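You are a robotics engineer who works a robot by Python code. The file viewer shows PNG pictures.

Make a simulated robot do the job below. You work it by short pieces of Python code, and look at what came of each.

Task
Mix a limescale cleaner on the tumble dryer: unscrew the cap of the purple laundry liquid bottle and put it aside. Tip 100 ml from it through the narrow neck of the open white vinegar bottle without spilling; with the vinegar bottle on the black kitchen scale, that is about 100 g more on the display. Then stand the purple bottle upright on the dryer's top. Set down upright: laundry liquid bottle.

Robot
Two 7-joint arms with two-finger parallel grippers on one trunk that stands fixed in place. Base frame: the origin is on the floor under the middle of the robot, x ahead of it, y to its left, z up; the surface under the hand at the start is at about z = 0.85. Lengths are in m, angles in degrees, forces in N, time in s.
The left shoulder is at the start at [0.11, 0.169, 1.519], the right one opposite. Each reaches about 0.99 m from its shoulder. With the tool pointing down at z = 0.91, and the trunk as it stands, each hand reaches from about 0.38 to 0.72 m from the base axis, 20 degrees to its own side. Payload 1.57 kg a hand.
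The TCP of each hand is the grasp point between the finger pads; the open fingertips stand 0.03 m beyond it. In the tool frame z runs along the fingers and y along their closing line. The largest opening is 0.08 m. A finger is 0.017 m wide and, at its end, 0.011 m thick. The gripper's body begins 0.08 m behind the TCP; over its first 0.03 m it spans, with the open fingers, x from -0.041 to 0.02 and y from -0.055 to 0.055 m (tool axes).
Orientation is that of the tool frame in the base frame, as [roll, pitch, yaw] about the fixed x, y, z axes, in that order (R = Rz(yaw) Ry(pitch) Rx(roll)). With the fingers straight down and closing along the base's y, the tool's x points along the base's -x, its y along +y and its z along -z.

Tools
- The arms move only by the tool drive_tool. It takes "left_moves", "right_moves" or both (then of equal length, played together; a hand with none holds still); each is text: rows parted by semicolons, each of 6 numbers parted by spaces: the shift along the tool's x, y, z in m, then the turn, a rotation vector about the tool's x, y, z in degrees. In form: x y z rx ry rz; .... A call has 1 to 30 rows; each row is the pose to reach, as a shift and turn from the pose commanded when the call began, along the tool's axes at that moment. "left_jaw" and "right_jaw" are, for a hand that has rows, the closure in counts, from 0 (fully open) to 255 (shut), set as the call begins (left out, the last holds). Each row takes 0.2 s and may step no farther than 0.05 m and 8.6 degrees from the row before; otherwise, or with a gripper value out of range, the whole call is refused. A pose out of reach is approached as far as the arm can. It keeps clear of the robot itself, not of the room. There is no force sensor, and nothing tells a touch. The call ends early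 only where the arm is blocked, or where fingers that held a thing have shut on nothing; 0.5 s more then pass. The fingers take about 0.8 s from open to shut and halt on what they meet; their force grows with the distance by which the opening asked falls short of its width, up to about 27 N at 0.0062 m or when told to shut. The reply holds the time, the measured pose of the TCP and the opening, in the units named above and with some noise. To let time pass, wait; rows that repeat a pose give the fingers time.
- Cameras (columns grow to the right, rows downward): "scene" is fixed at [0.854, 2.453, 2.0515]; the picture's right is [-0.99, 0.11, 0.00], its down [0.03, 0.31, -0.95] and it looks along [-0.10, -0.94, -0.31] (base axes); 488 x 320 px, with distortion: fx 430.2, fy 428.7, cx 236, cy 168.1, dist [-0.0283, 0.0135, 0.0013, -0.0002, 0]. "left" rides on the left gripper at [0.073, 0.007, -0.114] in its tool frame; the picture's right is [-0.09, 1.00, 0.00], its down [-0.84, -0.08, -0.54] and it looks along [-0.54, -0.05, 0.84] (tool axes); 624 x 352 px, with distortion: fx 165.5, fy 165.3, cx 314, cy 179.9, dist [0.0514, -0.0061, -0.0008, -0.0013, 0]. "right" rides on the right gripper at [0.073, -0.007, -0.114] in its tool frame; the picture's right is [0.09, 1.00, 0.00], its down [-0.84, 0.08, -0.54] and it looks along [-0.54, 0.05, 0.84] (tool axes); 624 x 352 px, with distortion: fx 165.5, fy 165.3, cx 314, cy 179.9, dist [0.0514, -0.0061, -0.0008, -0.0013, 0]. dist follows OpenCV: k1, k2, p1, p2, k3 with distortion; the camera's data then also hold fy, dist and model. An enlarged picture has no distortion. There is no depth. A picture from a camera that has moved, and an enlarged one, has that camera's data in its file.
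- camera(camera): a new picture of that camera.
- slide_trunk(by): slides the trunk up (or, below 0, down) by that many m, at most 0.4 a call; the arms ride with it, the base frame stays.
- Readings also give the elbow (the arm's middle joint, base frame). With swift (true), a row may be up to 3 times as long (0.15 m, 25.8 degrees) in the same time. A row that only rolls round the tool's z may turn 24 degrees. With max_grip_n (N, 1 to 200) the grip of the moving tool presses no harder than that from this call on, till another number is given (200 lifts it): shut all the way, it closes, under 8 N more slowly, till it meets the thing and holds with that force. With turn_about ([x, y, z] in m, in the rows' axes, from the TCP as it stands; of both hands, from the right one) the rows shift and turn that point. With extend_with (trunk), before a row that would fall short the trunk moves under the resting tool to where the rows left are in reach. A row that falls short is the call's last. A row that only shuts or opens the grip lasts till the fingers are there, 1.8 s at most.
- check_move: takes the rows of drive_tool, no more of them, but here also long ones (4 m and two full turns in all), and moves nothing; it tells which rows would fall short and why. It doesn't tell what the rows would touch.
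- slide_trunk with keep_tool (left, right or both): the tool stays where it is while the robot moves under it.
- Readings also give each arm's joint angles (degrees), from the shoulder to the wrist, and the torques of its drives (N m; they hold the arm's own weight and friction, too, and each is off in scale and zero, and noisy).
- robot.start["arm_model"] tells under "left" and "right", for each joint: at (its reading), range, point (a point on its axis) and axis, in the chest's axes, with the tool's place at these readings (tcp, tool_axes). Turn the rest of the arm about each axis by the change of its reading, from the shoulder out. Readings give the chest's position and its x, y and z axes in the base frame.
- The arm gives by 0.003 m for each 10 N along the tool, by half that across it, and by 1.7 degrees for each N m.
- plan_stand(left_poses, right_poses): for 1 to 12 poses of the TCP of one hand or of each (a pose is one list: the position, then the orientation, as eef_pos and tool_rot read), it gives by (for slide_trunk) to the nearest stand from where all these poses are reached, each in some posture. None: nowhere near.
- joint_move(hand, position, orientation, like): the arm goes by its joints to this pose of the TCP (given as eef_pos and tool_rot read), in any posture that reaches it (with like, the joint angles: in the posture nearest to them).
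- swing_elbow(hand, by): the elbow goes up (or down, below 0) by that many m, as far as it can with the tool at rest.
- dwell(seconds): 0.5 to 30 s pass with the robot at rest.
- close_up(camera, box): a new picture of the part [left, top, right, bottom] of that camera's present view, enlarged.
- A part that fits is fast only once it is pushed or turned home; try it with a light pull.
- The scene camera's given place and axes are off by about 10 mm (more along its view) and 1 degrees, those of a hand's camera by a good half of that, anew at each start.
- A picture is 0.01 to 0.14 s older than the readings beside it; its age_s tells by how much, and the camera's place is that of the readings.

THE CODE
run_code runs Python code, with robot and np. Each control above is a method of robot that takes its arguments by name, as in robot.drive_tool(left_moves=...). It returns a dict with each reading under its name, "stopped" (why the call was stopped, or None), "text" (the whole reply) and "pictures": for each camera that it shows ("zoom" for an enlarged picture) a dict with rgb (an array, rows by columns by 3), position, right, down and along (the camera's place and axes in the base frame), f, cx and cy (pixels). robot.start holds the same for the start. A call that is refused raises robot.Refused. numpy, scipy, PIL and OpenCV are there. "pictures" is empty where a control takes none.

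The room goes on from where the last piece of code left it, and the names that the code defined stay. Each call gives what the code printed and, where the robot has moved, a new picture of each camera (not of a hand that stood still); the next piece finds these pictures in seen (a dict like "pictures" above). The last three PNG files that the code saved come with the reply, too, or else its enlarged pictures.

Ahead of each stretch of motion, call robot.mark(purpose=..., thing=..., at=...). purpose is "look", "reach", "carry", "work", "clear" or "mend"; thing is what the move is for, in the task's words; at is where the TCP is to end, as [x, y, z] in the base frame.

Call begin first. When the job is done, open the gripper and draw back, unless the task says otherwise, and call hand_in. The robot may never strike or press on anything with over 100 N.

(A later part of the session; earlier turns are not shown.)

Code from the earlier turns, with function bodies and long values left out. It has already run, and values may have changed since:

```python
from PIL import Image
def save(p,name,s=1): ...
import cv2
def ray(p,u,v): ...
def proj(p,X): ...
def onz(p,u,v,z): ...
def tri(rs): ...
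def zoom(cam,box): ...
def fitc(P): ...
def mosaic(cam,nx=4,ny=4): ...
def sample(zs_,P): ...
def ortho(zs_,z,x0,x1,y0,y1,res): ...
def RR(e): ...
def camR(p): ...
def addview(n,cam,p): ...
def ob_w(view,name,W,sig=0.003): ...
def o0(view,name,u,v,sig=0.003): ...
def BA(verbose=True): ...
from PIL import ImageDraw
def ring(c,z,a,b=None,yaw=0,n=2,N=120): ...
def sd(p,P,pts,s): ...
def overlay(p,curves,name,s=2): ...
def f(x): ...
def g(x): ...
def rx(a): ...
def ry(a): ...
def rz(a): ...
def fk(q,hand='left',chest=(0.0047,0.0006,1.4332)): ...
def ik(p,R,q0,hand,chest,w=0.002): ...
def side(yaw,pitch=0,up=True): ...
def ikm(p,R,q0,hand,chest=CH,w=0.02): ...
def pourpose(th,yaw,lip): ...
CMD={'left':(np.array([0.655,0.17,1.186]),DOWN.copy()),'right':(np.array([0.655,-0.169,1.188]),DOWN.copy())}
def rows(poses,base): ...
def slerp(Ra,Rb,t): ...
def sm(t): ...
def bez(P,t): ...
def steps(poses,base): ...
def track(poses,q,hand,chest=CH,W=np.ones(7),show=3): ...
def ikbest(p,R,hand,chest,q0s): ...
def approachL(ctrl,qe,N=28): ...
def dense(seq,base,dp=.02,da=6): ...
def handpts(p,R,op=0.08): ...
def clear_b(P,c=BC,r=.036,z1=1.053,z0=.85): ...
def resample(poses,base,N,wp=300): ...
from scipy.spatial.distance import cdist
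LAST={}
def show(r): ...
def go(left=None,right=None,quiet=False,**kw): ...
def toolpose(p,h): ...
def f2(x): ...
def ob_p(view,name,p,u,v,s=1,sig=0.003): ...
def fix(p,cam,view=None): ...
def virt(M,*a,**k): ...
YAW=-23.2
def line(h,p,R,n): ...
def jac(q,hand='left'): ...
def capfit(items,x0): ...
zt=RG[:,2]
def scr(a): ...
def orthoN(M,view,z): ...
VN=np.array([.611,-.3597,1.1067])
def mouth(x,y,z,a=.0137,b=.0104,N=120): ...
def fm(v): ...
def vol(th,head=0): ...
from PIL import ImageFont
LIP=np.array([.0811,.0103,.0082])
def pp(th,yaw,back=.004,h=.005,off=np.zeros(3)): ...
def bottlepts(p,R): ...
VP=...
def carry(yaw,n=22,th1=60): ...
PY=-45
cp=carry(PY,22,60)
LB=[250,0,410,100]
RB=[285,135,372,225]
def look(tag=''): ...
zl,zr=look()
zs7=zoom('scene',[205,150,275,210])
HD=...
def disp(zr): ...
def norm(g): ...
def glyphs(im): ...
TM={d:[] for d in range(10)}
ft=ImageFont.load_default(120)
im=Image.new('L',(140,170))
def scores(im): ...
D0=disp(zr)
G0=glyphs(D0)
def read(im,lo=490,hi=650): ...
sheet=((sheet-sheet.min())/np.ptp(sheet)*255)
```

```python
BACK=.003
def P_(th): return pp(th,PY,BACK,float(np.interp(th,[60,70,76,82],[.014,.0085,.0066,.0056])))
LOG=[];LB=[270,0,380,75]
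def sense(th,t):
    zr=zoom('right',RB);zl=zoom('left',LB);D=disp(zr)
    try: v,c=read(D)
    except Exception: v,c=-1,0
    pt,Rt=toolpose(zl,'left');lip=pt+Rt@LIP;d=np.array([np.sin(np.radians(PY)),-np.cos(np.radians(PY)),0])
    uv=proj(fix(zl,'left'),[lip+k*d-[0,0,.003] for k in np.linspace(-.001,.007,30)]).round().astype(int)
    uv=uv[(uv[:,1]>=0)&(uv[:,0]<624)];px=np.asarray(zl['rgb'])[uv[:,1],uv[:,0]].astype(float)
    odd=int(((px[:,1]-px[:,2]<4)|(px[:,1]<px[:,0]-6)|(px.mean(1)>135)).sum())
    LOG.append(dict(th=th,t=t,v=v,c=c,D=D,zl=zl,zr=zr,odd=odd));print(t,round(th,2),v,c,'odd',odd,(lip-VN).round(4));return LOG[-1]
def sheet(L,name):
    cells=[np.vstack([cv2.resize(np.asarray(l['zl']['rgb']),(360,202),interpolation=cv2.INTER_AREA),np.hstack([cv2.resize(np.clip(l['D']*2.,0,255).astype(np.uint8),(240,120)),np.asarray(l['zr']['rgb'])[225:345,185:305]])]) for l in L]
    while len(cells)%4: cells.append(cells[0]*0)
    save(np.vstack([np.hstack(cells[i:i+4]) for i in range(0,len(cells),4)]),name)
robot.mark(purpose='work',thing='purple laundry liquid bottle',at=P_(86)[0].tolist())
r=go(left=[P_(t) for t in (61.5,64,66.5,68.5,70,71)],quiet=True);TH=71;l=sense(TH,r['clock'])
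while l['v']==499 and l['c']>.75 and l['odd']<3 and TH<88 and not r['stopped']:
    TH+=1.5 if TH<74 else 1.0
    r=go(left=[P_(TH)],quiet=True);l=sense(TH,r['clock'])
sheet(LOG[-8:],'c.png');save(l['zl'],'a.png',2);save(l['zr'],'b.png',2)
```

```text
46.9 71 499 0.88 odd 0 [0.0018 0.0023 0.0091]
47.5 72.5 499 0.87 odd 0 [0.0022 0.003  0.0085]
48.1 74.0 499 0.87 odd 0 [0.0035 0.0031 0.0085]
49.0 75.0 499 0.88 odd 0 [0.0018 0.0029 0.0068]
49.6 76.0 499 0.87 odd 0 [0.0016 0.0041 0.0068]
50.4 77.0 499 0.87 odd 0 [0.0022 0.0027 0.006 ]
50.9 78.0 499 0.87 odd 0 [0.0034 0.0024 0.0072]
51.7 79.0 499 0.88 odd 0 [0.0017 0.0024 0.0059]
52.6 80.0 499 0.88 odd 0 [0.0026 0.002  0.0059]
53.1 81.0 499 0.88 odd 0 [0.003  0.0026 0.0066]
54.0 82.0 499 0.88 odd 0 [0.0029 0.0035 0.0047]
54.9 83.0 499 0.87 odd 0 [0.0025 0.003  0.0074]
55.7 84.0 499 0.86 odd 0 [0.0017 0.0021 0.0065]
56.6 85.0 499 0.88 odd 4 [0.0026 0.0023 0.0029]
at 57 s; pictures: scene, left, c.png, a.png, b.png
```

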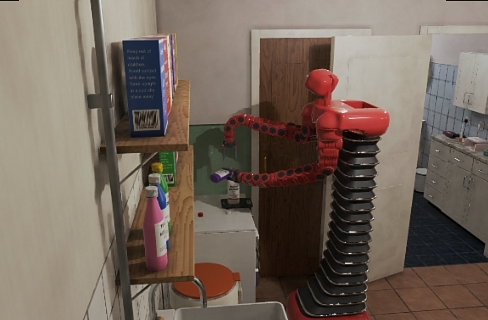

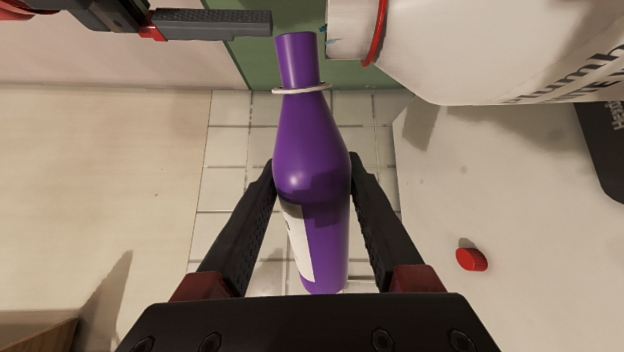

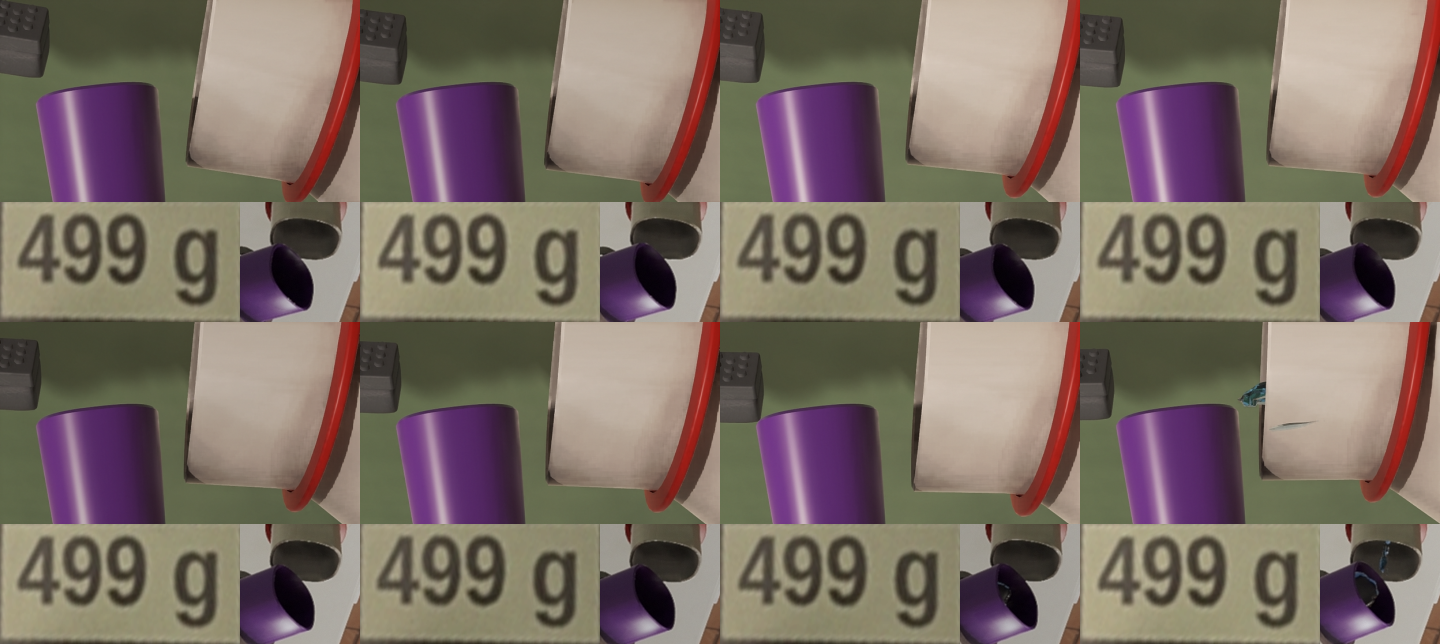

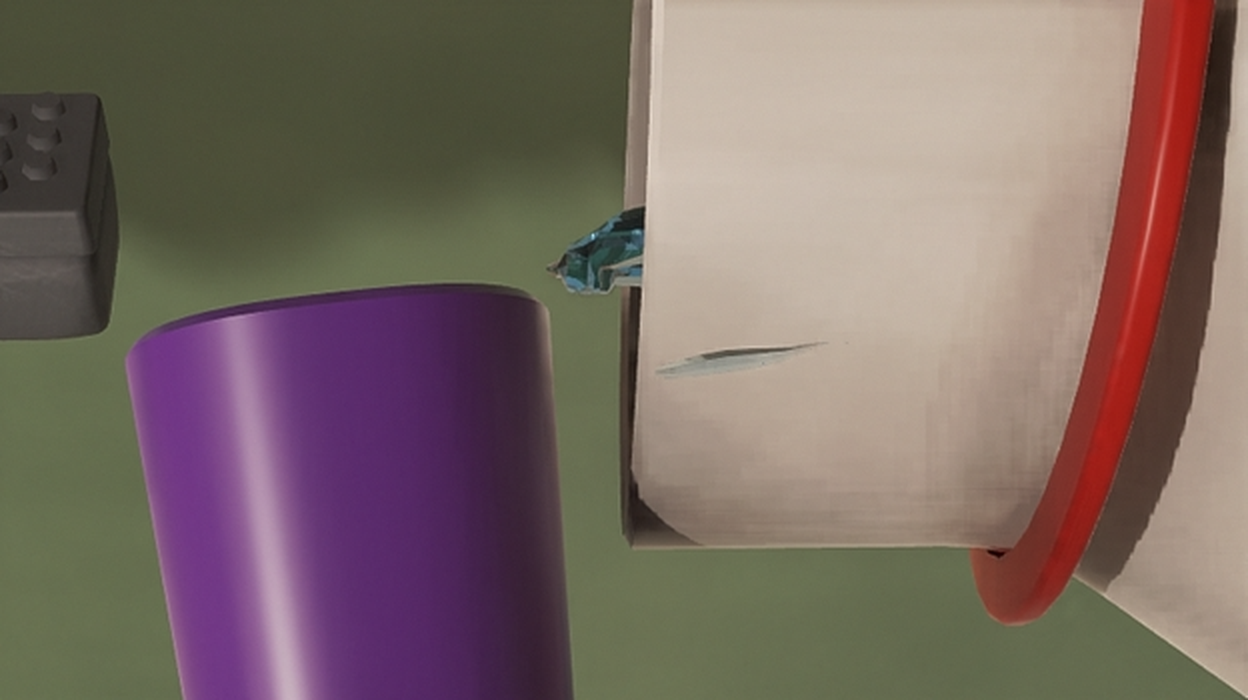

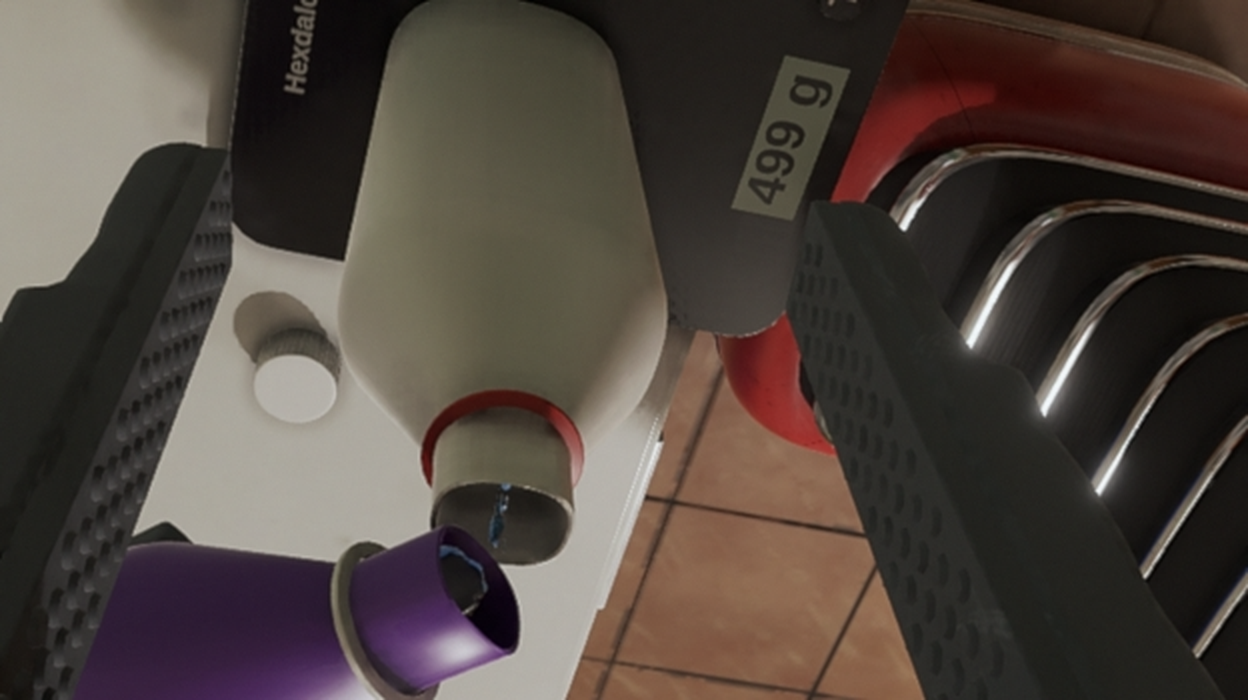

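```python
def rate(n=3):
    L=LOG[-n:];return (L[-1]['v']-L[0]['v'])/max(L[-1]['t']-L[0]['t'],.1)
def stop_pour():
    global TH
    r=go(left=[P_(TH-4.5),P_(TH-9),P_(76)],quiet=True);TH=76;return sense(TH,r['clock'])
n0=len(LOG);bad=False
for k in range(14):
    q_=rate(2 if k<2 else 3);dth=.4 if q_<3.5 else .2 if q_<6.5 else 0
    TH+=dth
    r=go(left=[P_(TH)],quiet=True) if dth else robot.dwell(seconds=.6)
    pv=LOG[-1]['v'];l=sense(TH,r['clock'])
    if r['stopped'] or l['c']<.6 or l['v']<pv-4 or l['v']>pv+30 or (k>=3 and l['v']<=500) or TH>90: bad=True;break
    if l['v']>=528: break
if bad: print('halt');stop_pour()
sheet(LOG[n0:][-12:],'c.png');save(l['zl'],'a.png',2);save(l['zr'],'b.png',2)
```

```text
60.4 85.4 508 0.88 odd 7 [0.0023 0.002  0.0063]
61.4 85.8 510 0.89 odd 13 [0.0022 0.0029 0.0062]
62.7 86.2 514 0.88 odd 6 [0.0022 0.0024 0.0051]
63.6 86.6 517 0.88 odd 8 [0.0016 0.0032 0.0052]
64.5 87.0 521 0.8 odd 13 [0.0013 0.0022 0.0053]
64.8 87.2 523 0.79 odd 14 [0.0012 0.0021 0.0052]
65.6 87.4 528 0.79 odd 11 [0.0022 0.0022 0.0057]
at 66 s; pictures: scene, left, c.png, a.png, b.png
```

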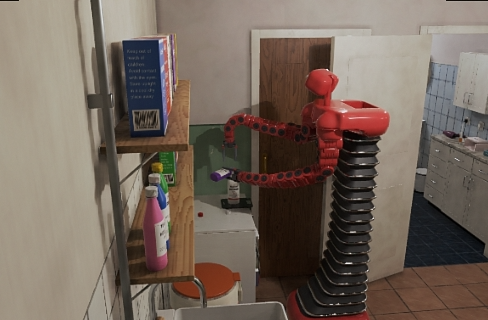

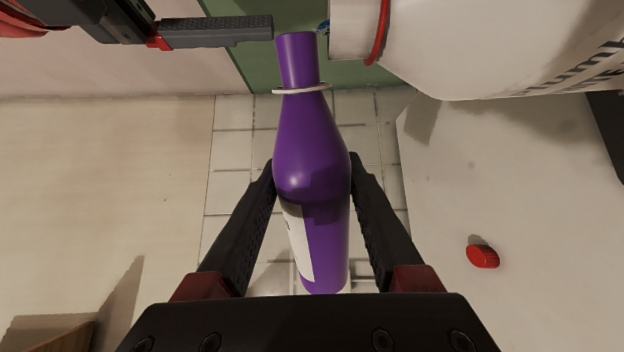

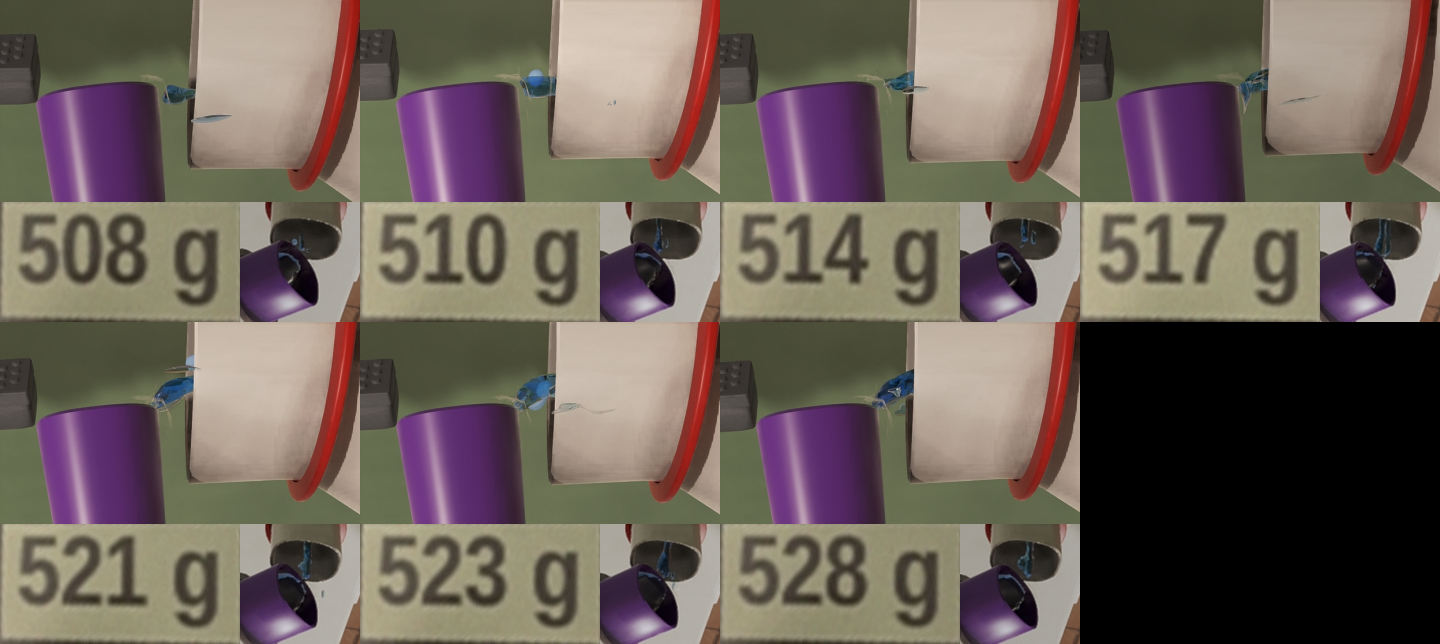

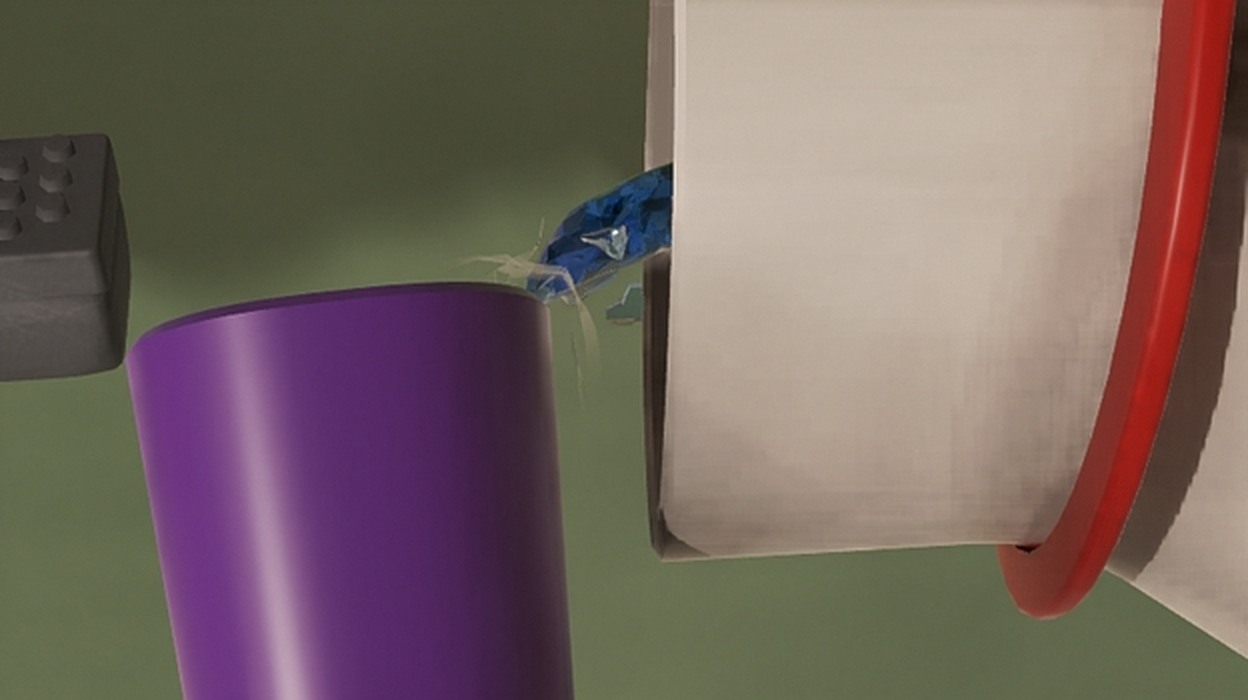

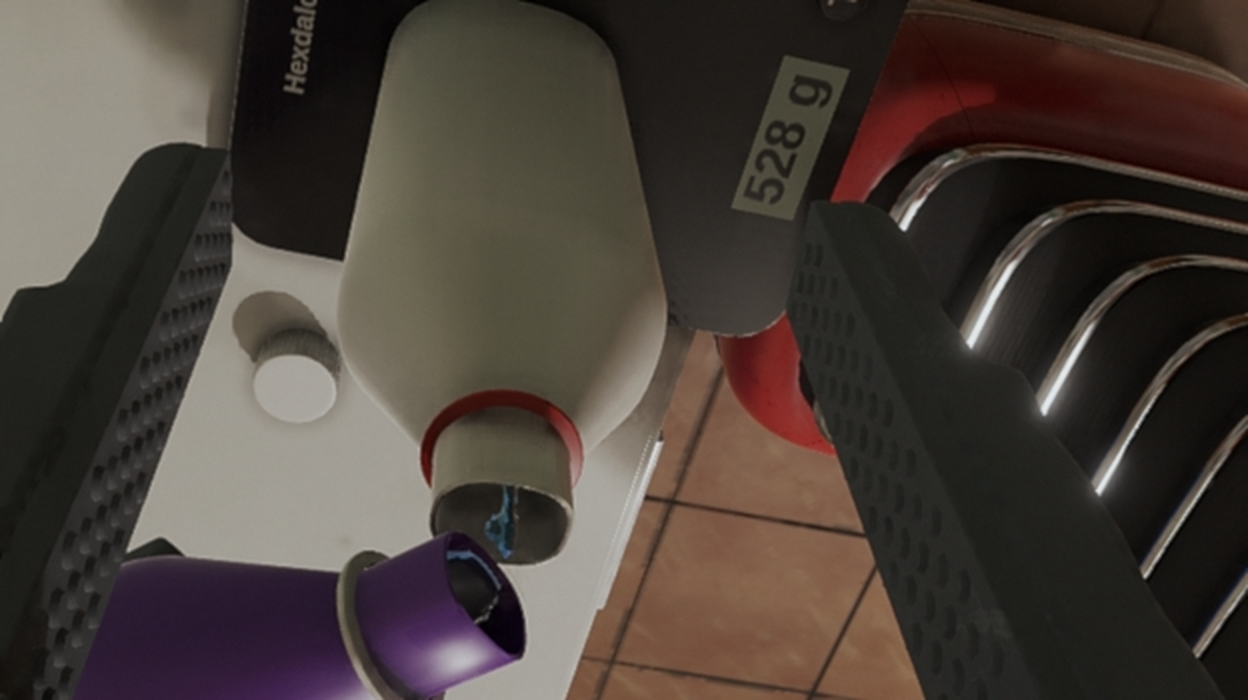

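```python
n0=len(LOG)
for k in range(45):
    q_=rate(3);rem=599-LOG[-1]['v'];want=5.5 if rem>18 else 3.5
    dth=.35 if q_<want-1.5 else .2 if q_<want+.8 else 0
    if rem<9 and q_>2.5: dth=0
    TH+=dth
    r=go(left=[P_(TH)],quiet=True) if dth else robot.dwell(seconds=.5)
    pv=LOG[-1]['v'];l=sense(TH,r['clock'])
    if r['stopped'] or l['c']<.6 or l['v']<pv-4 or l['v']>pv+30 or TH>94: print('halt');break
    if l['v']+rate(4)*1.0>=599: break
stop_pour()
r=robot.dwell(seconds=1.0);l=sense(TH,r['clock'])
sheet(LOG[n0:-8][-12:],'a.png');sheet(LOG[-8:],'c.png');save(l['zr'],'b.png',2)
```

```text
69.3 87.4 546 0.82 odd 10 [0.0024 0.0024 0.0055]
69.6 87.6 547 0.84 odd 7 [0.0024 0.0024 0.0055]
69.9 87.8 548 0.86 odd 8 [0.0024 0.0023 0.0055]
71.0 88.15 553 0.87 odd 10 [0.0027 0.0028 0.0046]
71.3 88.35 554 0.86 odd 10 [0.0026 0.0026 0.0051]
71.8 88.55 556 0.87 odd 10 [0.0023 0.0024 0.0051]
72.4 88.9 559 0.88 odd 9 [0.0027 0.0035 0.0066]
73.0 89.1 562 0.85 odd 9 [0.0012 0.0018 0.0064]
73.2 89.3 563 0.86 odd 10 [0.0012 0.0017 0.0062]
74.1 89.5 569 0.86 odd 9 [0.0037 0.0033 0.0054]
74.6 89.5 573 0.88 odd 10 [0.0034 0.003  0.0055]
75.2 89.5 577 0.9 odd 10 [0.0034 0.003  0.0055]
75.7 89.5 580 0.9 odd 11 [0.0034 0.0031 0.0055]
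76.3 89.5 584 0.87 odd 10 [0.0034 0.003  0.0055]
76.8 89.5 587 0.88 odd 8 [0.0034 0.0031 0.0055]
77.4 89.5 590 0.88 odd 9 [0.0034 0.003  0.0055]
78.0 89.5 592 0.83 odd 11 [0.0034 0.0031 0.0055]
78.5 89.5 594 0.87 odd 7 [0.0034 0.0031 0.0055]
79.1 89.5 597 0.87 odd 13 [0.0034 0.0031 0.0055]
80.4 76 590 0.87 odd 0 [0.0026 0.0021 0.0077]
81.4 76 590 0.88 odd 0 [0.0028 0.0021 0.0075]
at 81 s; pictures: scene, left, a.png, c.png, b.png
```

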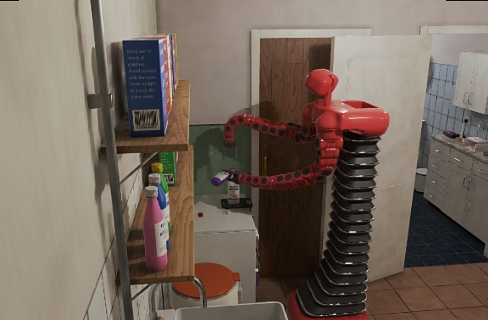

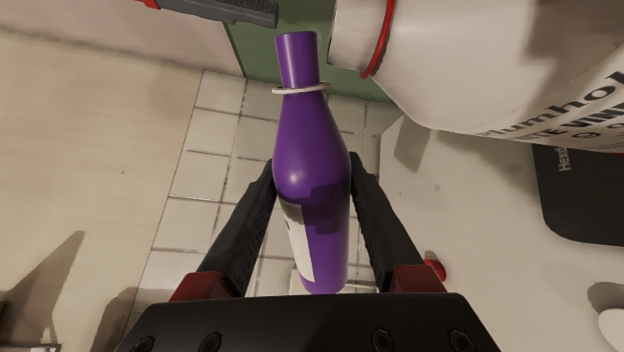

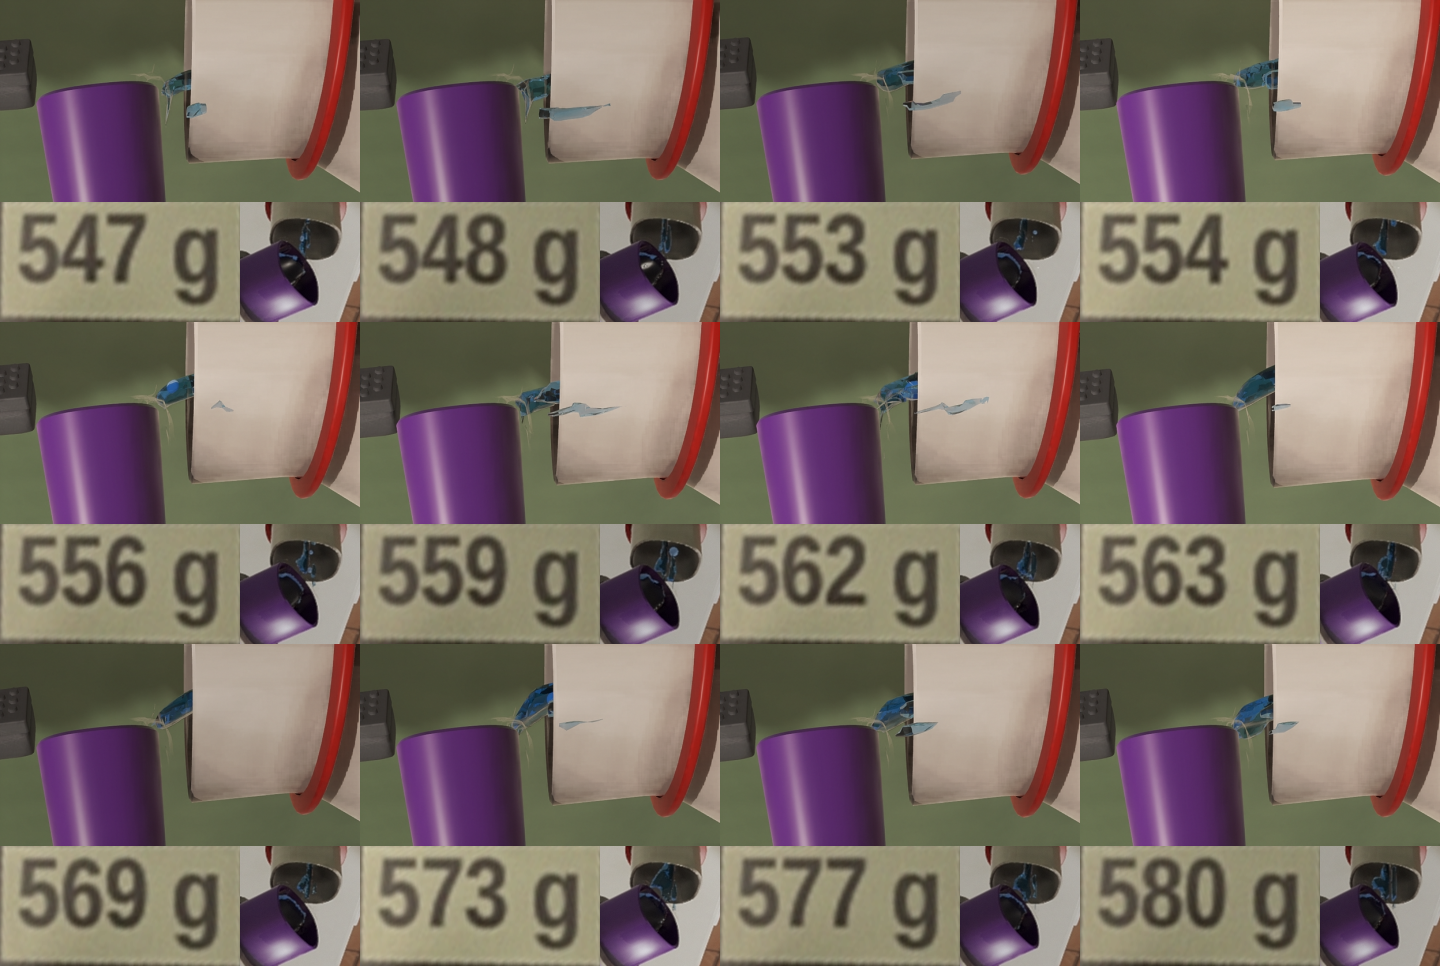

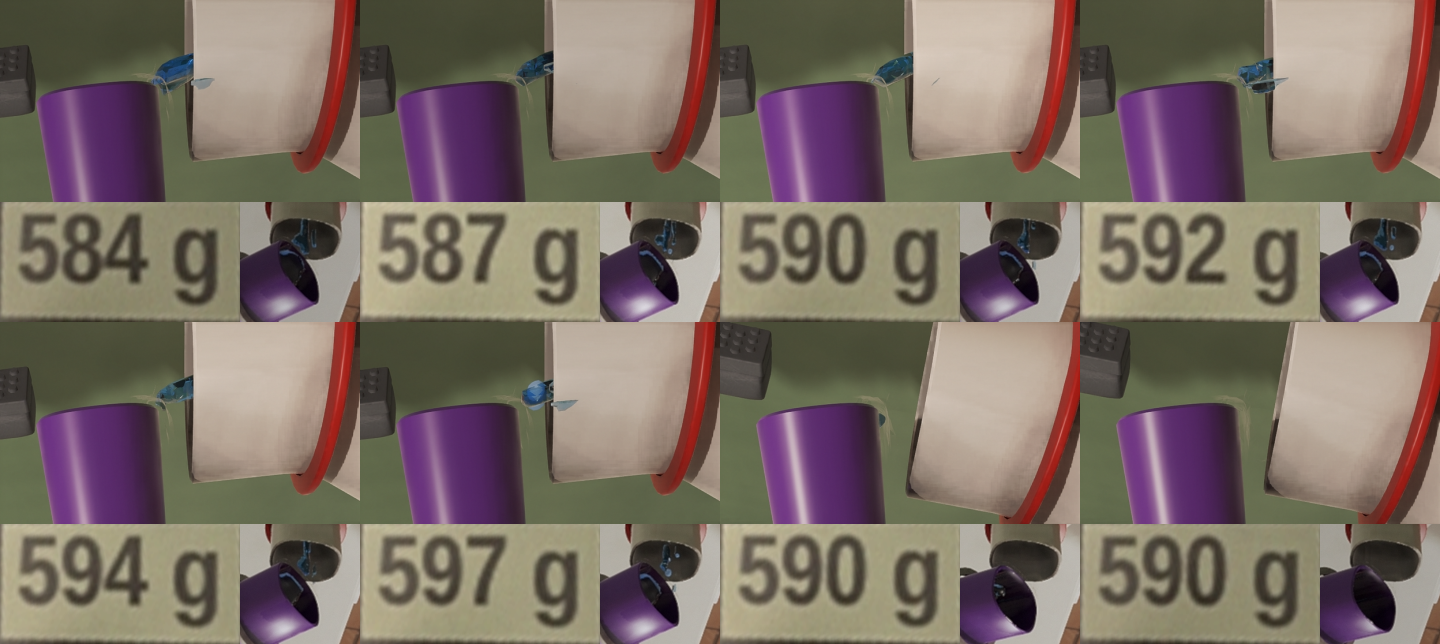

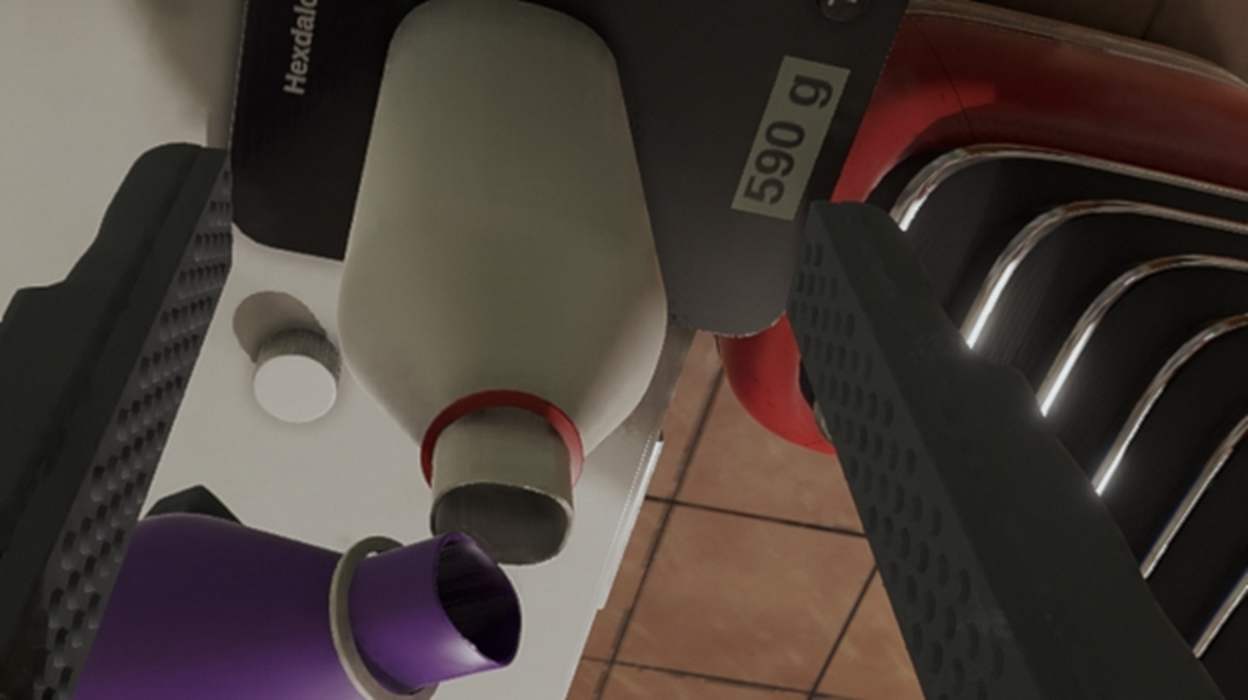

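```python
n0=len(LOG)
r=go(left=[P_(t) for t in (77.5,80,82.5,84.5,86,87.2,88.1,88.8,89.3)],quiet=True);TH=89.3;l=sense(TH,r['clock'])
tf=0
for k in range(14):
    if l['v']>=604 or tf>3.6 or l['c']<.6 or r['stopped']: break
    if k>=1 and l['odd']<3 and TH<90.5: TH+=.35;r=go(left=[P_(TH)],quiet=True)
    else: r=robot.dwell(seconds=.5)
    l=sense(TH,r['clock'])
    if l['odd']>=3: tf+=l['t']-LOG[-2]['t']
stop_pour()
r=robot.dwell(seconds=.6);l=sense(TH,r['clock'])
sheet(LOG[n0:][-12:],'c.png');save(l['zr'],'b.png',2);save(zoom('scene',[210,172,265,218]),'a.png',3)
```

```text
83.7 89.3 590 0.88 odd 0 [0.0013 0.0034 0.0054]
84.3 89.3 590 0.88 odd 9 [0.0012 0.0031 0.0057]
84.8 89.3 592 0.82 odd 9 [0.0011 0.003  0.0058]
85.4 89.3 593 0.87 odd 7 [0.0011 0.003  0.0058]
86.0 89.3 594 0.87 odd 0 [0.0012 0.0031 0.0058]
86.3 89.65 595 0.88 odd 8 [0.0011 0.003  0.0058]
86.9 89.65 596 0.87 odd 6 [0.0011 0.003  0.0058]
87.4 89.65 597 0.87 odd 15 [0.0012 0.0031 0.0058]
88.0 89.65 598 0.88 odd 9 [0.0011 0.003  0.0058]
89.1 76 599 0.88 odd 0 [0.0021 0.0025 0.0065]
89.8 76 599 0.88 odd 0 [0.0021 0.0024 0.0062]
at 90 s; pictures: scene, c.png, b.png, a.png
```

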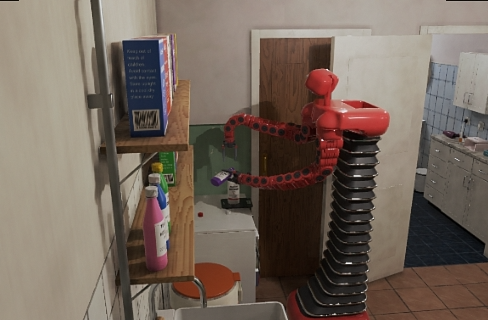

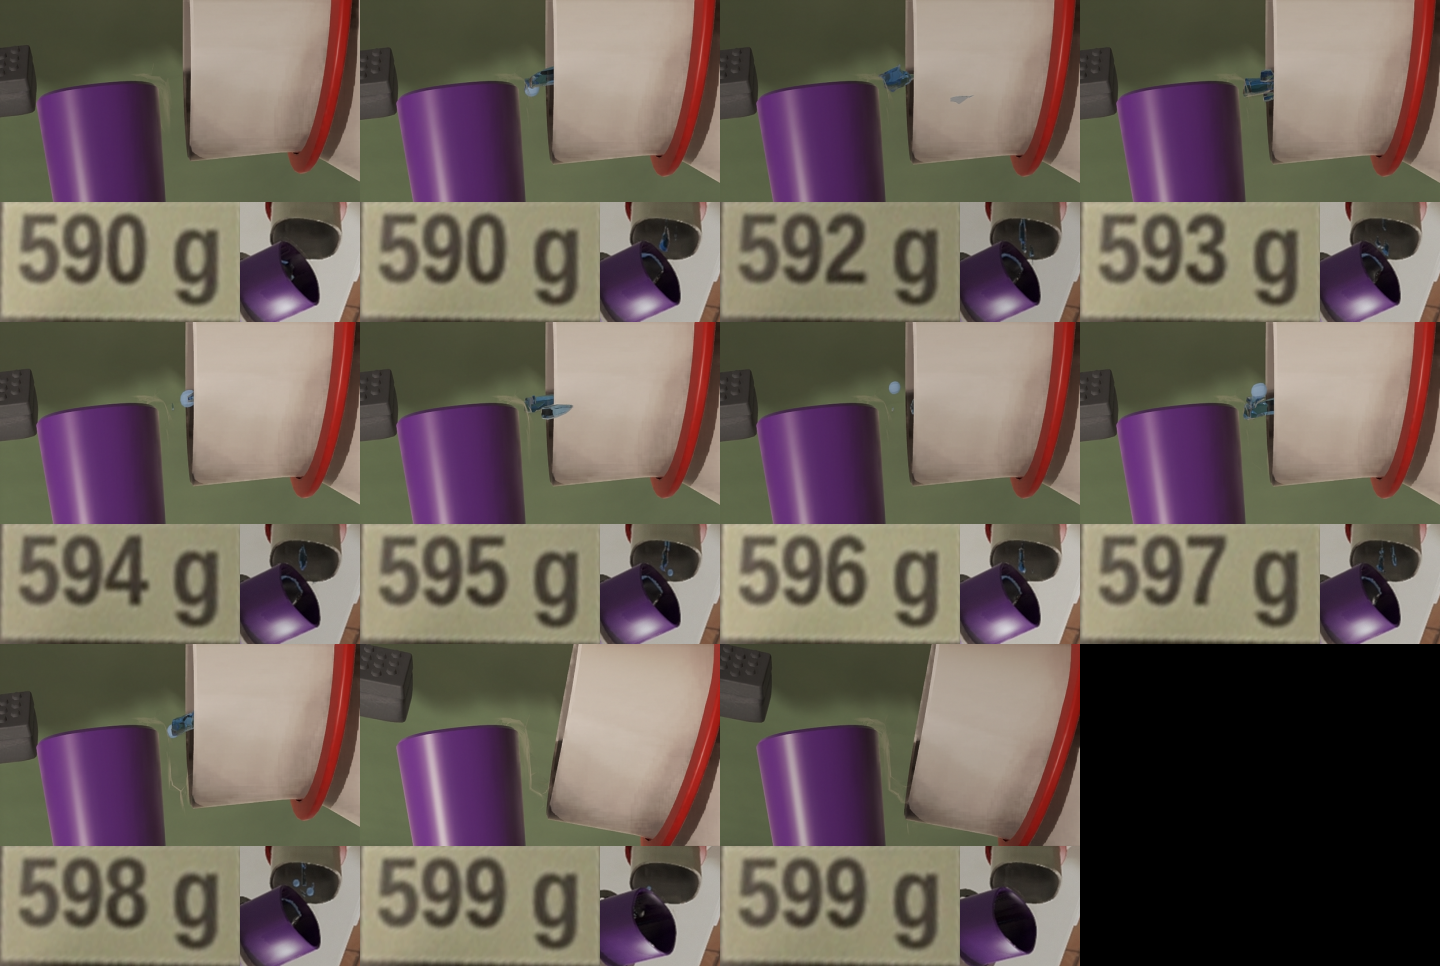

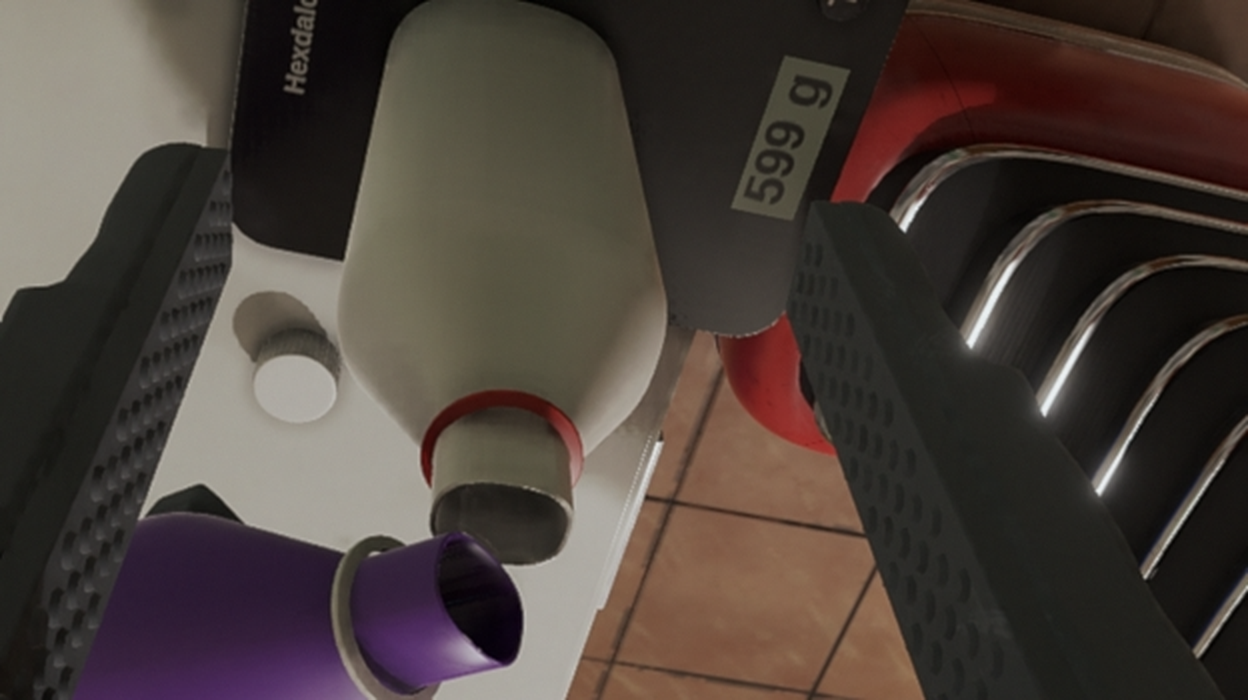

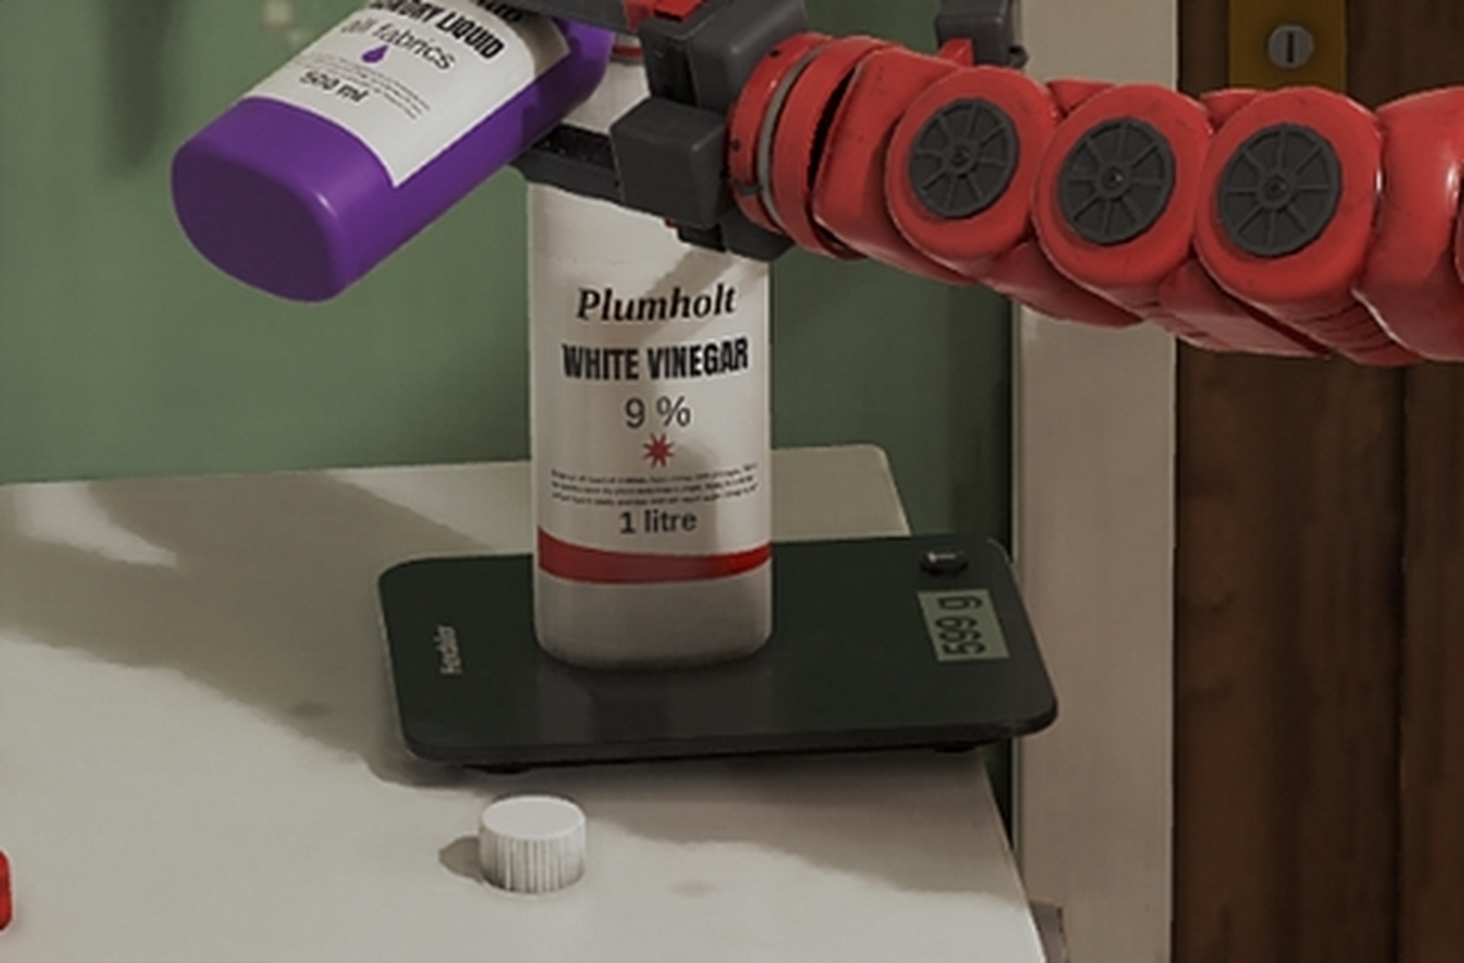

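```python
RS=side(YAW,-0.6);PS=np.r_[.612,-.113,.9665]-0.008*zt
p0,R0=CMD['left'];l0=p0+R0@LIP;l1=PS+RS@LIP;d=np.array([np.sin(np.radians(PY)),-np.cos(np.radians(PY)),0])
n=25;path=[]
for t in np.arange(1,n+1)/n:
    l=bez([l0,l0-.05*d+[0,0,.04],[.665,-.22,1.13],l1+[0,0,.09],l1+[0,0,.04],l1],sm(t))
    u=sm((t-.04)/.7);R=side(PY+(YAW-PY)*sm(t/.65),-.6*u)@rz(76*(1-u));path.append((l-R@LIP,R))
print(steps(path,CMD['left']))
cb=[cdist(bottlepts(*a),VP).min().round(4) for a in path];ch=min(cdist(handpts(*a,.054),VP).min() for a in path)
print(np.array(cb),ch,np.array([bottlepts(*a)[:,2].min() for a in path]))
back=[(PS-.10*zt+[0,0,.01],RS)]
c=robot.check_move(left_moves=rows(path+back,CMD['left']))['text'];print(c)
_=track(path+dense(back,path[-1]),r['left_joint angles'],'left',show=3)
assert c=='every row is in reach' and min(cb)>.003 and ch>.015
robot.mark(purpose='carry',thing='purple laundry liquid bottle',at=PS.tolist())
r=go(left=path,left_jaw=255)
save(zoom('scene',[210,168,280,228]),'a.png',3)
```

```text
(np.float64(0.01965040241187483), np.float64(6.7791262167443005))
[0.0052 0.009  0.0136 0.0194 0.0286 0.0407 0.0552 0.0718 0.0902 0.1096 0.1273 0.1398 0.1503 0.1595 0.167  0.1728 0.1773 0.1806 0.183  0.1846 0.1853 0.1857
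 0.1858 0.1858 0.1858] 0.0393849884694405 [1.0507 1.0508 1.0478 1.0417 1.0328 1.0214 1.0083 0.9941 0.9796 0.9658 0.9529 0.9414 0.9312 0.922  0.9136 0.9054 0.8971 0.8884 0.8796 0.8714 0.8642 0.8583
 0.8539 0.8512 0.8502]
every row is in reach
0 [ 0.6653 -0.2933  1.1046] [ 95. -11. -27.  -6.   9.  -5. -41.] 0.001 [ 0.3363 -0.0034  1.1415]
3 [ 0.6711 -0.2775  1.1064] [ 87. -10. -31.  -4.  22.  -5. -41.] 0.001 [ 0.3294 -0.0042  1.1484]
6 [ 0.6738 -0.2411  1.0962] [ 68.  -8. -35.   1.  36.  -8. -28.] 0.001 [ 0.308  -0.0095  1.1533]
9 [ 0.6619 -0.1915  1.0749] [ 42.  -4. -36.   9.  54.  -9.  -4.] 0.001 [ 0.2719 -0.0121  1.1386]
12 [ 0.6376 -0.1475  1.0497] [ 39.  -8. -36.  13.  49. -13.  17.] 0.0 [ 0.2384 -0.024   1.1329]
15 [ 0.6154 -0.1228  1.023 ] [ 41. -10. -34.  15.  50. -15.  29.] 0.0 [ 0.2206 -0.0273  1.1231]
18 [ 0.606  -0.1124  0.9959] [ 45. -10. -31.  14.  53. -16.  32.] 0.0 [ 0.2173 -0.0215  1.1054]
21 [ 0.6047 -0.1099  0.9746] [ 50. -10. -28.  13.  57. -17.  28.] 0.0 [ 0.2206 -0.0146  1.0906]
24 [ 0.6046 -0.1098  0.9665] [ 53.  -9. -27.  12.  59. -17.  26.] 0.0 [ 0.2225 -0.0115  1.0851]
27 [ 0.5587 -0.0902  0.9715] [ 45. -12. -28.  18.  53. -20.  35.] 0.0 [ 0.1841 -0.0259  1.0953]
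30 [ 0.5127 -0.0705  0.9765] [ 42. -15. -29.  21.  51. -24.  39.] 0.0 [ 0.1522 -0.034   1.1057]
t 95.8 stopped None chest [0.004, -0.0026, 1.4318]
left [0.6015, -0.1096, 0.9674] err [-0.0031  0.0002  0.0009] [ 0.08 -0.03  0.  ] open 0.0531 q [33.3, -5.3, -25.6, 13.1, 80.4, -13.7, 25.4] tq [0.7, 3.39, -8.7, 1.79, 0.77, -1.21, -0.04] elb [0.2028, 0.0074, 1.0662]
right [0.6278, -0.4447, 1.18] err [-0.0022  0.0003  0.    ] [0.19 0.12 0.2 ] open 0.0717 q [62.3, 33.6, -22.6, 2.5, 8.2, -35.9, -112.3] tq [-1.26, 12.76, -0.03, 3.77, 0.0, 0.03, -0.13] elb [0.4346, -0.3934, 1.4316]
at 96 s; pictures: scene, left, a.png
```

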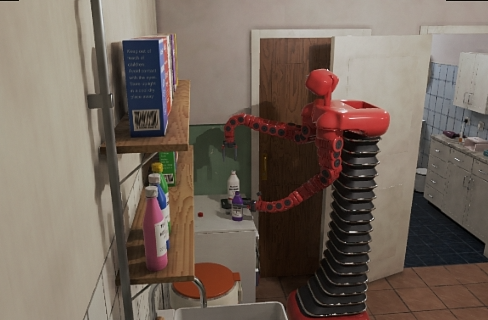

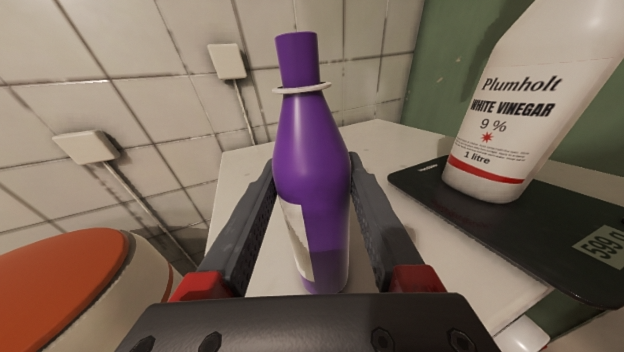

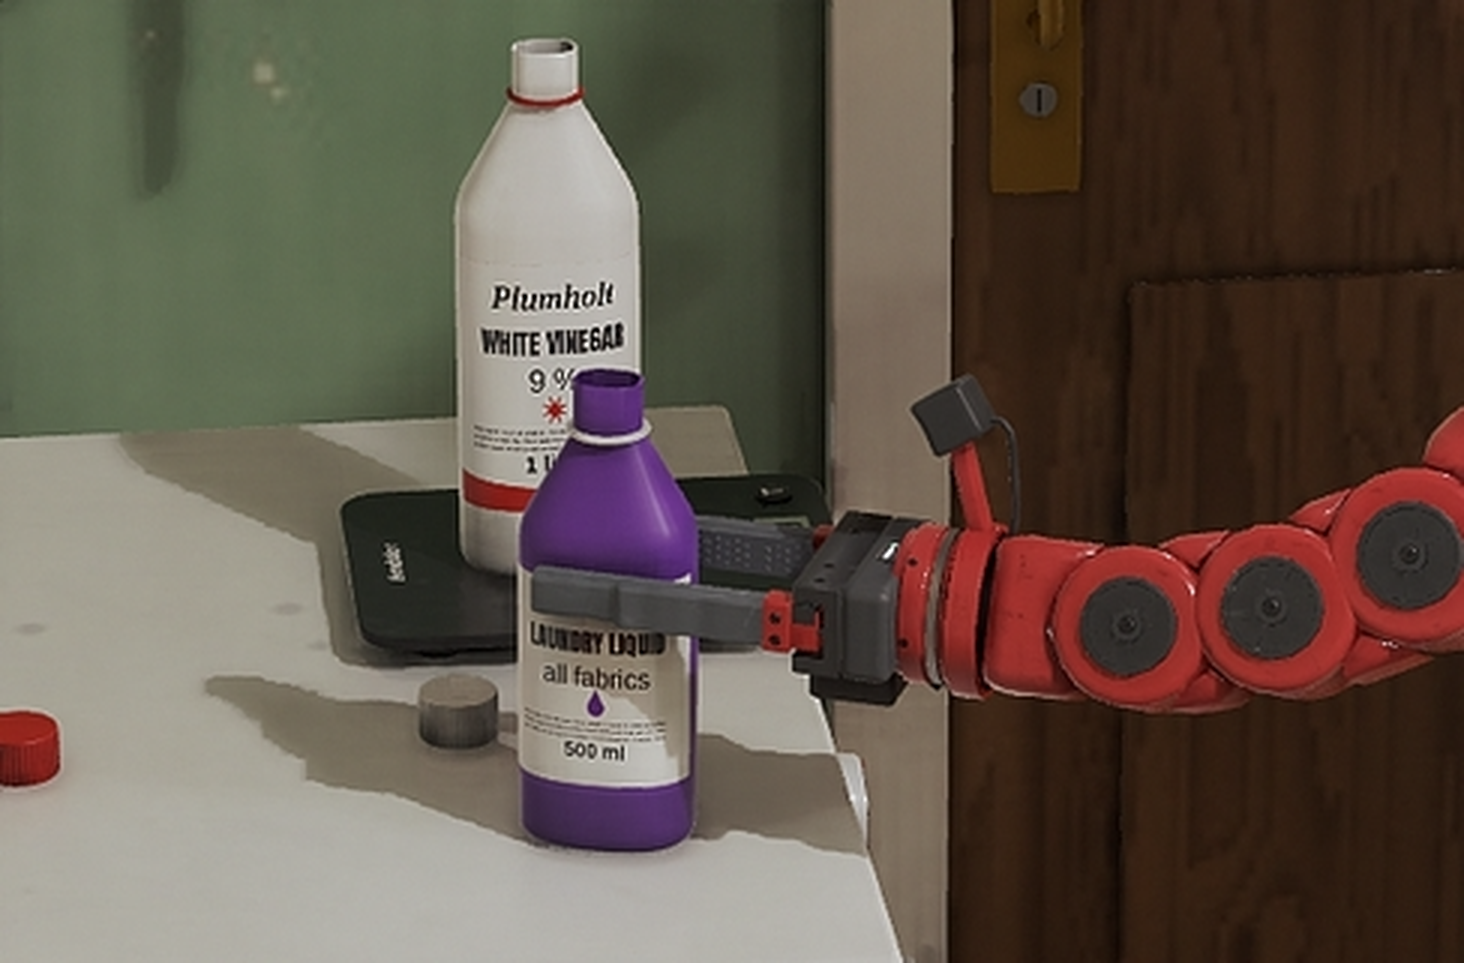

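```python
PE=PS-.12*zt+[0,0,.015];path=line('left',PE,RS,7)
c=robot.check_move(left_moves=rows(path,CMD['left']))['text'];print(c);assert c=='every row is in reach'
robot.mark(purpose='clear',thing='purple laundry liquid bottle',at=PE.tolist())
r=go(left=[CMD['left']],left_jaw=0,quiet=True);print(r['left_opening']);assert r['left_opening']>.075
r=go(left=path)
save(zoom('scene',[205,160,280,228]),'a.png',3);save(zoom('right',[235,95,395,225]),'b.png',2);save(zoom('left',[260,0,600,230]),'c.png',2)
```

```text
every row is in reach
0.0799
t 99.3 stopped None chest [0.0026, -0.002, 1.4324]
left [0.4936, -0.0633, 0.9827] err [-0.0008 -0.0007  0.0012] [0.23 0.15 0.1 ] open 0.0799 q [19.0, -12.0, -26.0, 23.0, 70.0, -18.0, 44.7] tq [0.91, 2.32, -5.08, 1.8, 1.38, -0.43, -0.05] elb [0.1016, -0.0023, 1.0832]
right [0.6279, -0.4446, 1.18] err [-0.0021  0.0004  0.    ] [0.17 0.22 0.2 ] open 0.0717 q [62.0, 33.7, -22.4, 2.4, 8.2, -35.8, -112.4] tq [-0.3, 11.99, -0.37, 3.29, -0.05, 0.01, -0.06] elb [0.435, -0.392, 1.4279]
at 99 s; pictures: scene, left, a.png, b.png, c.png
```

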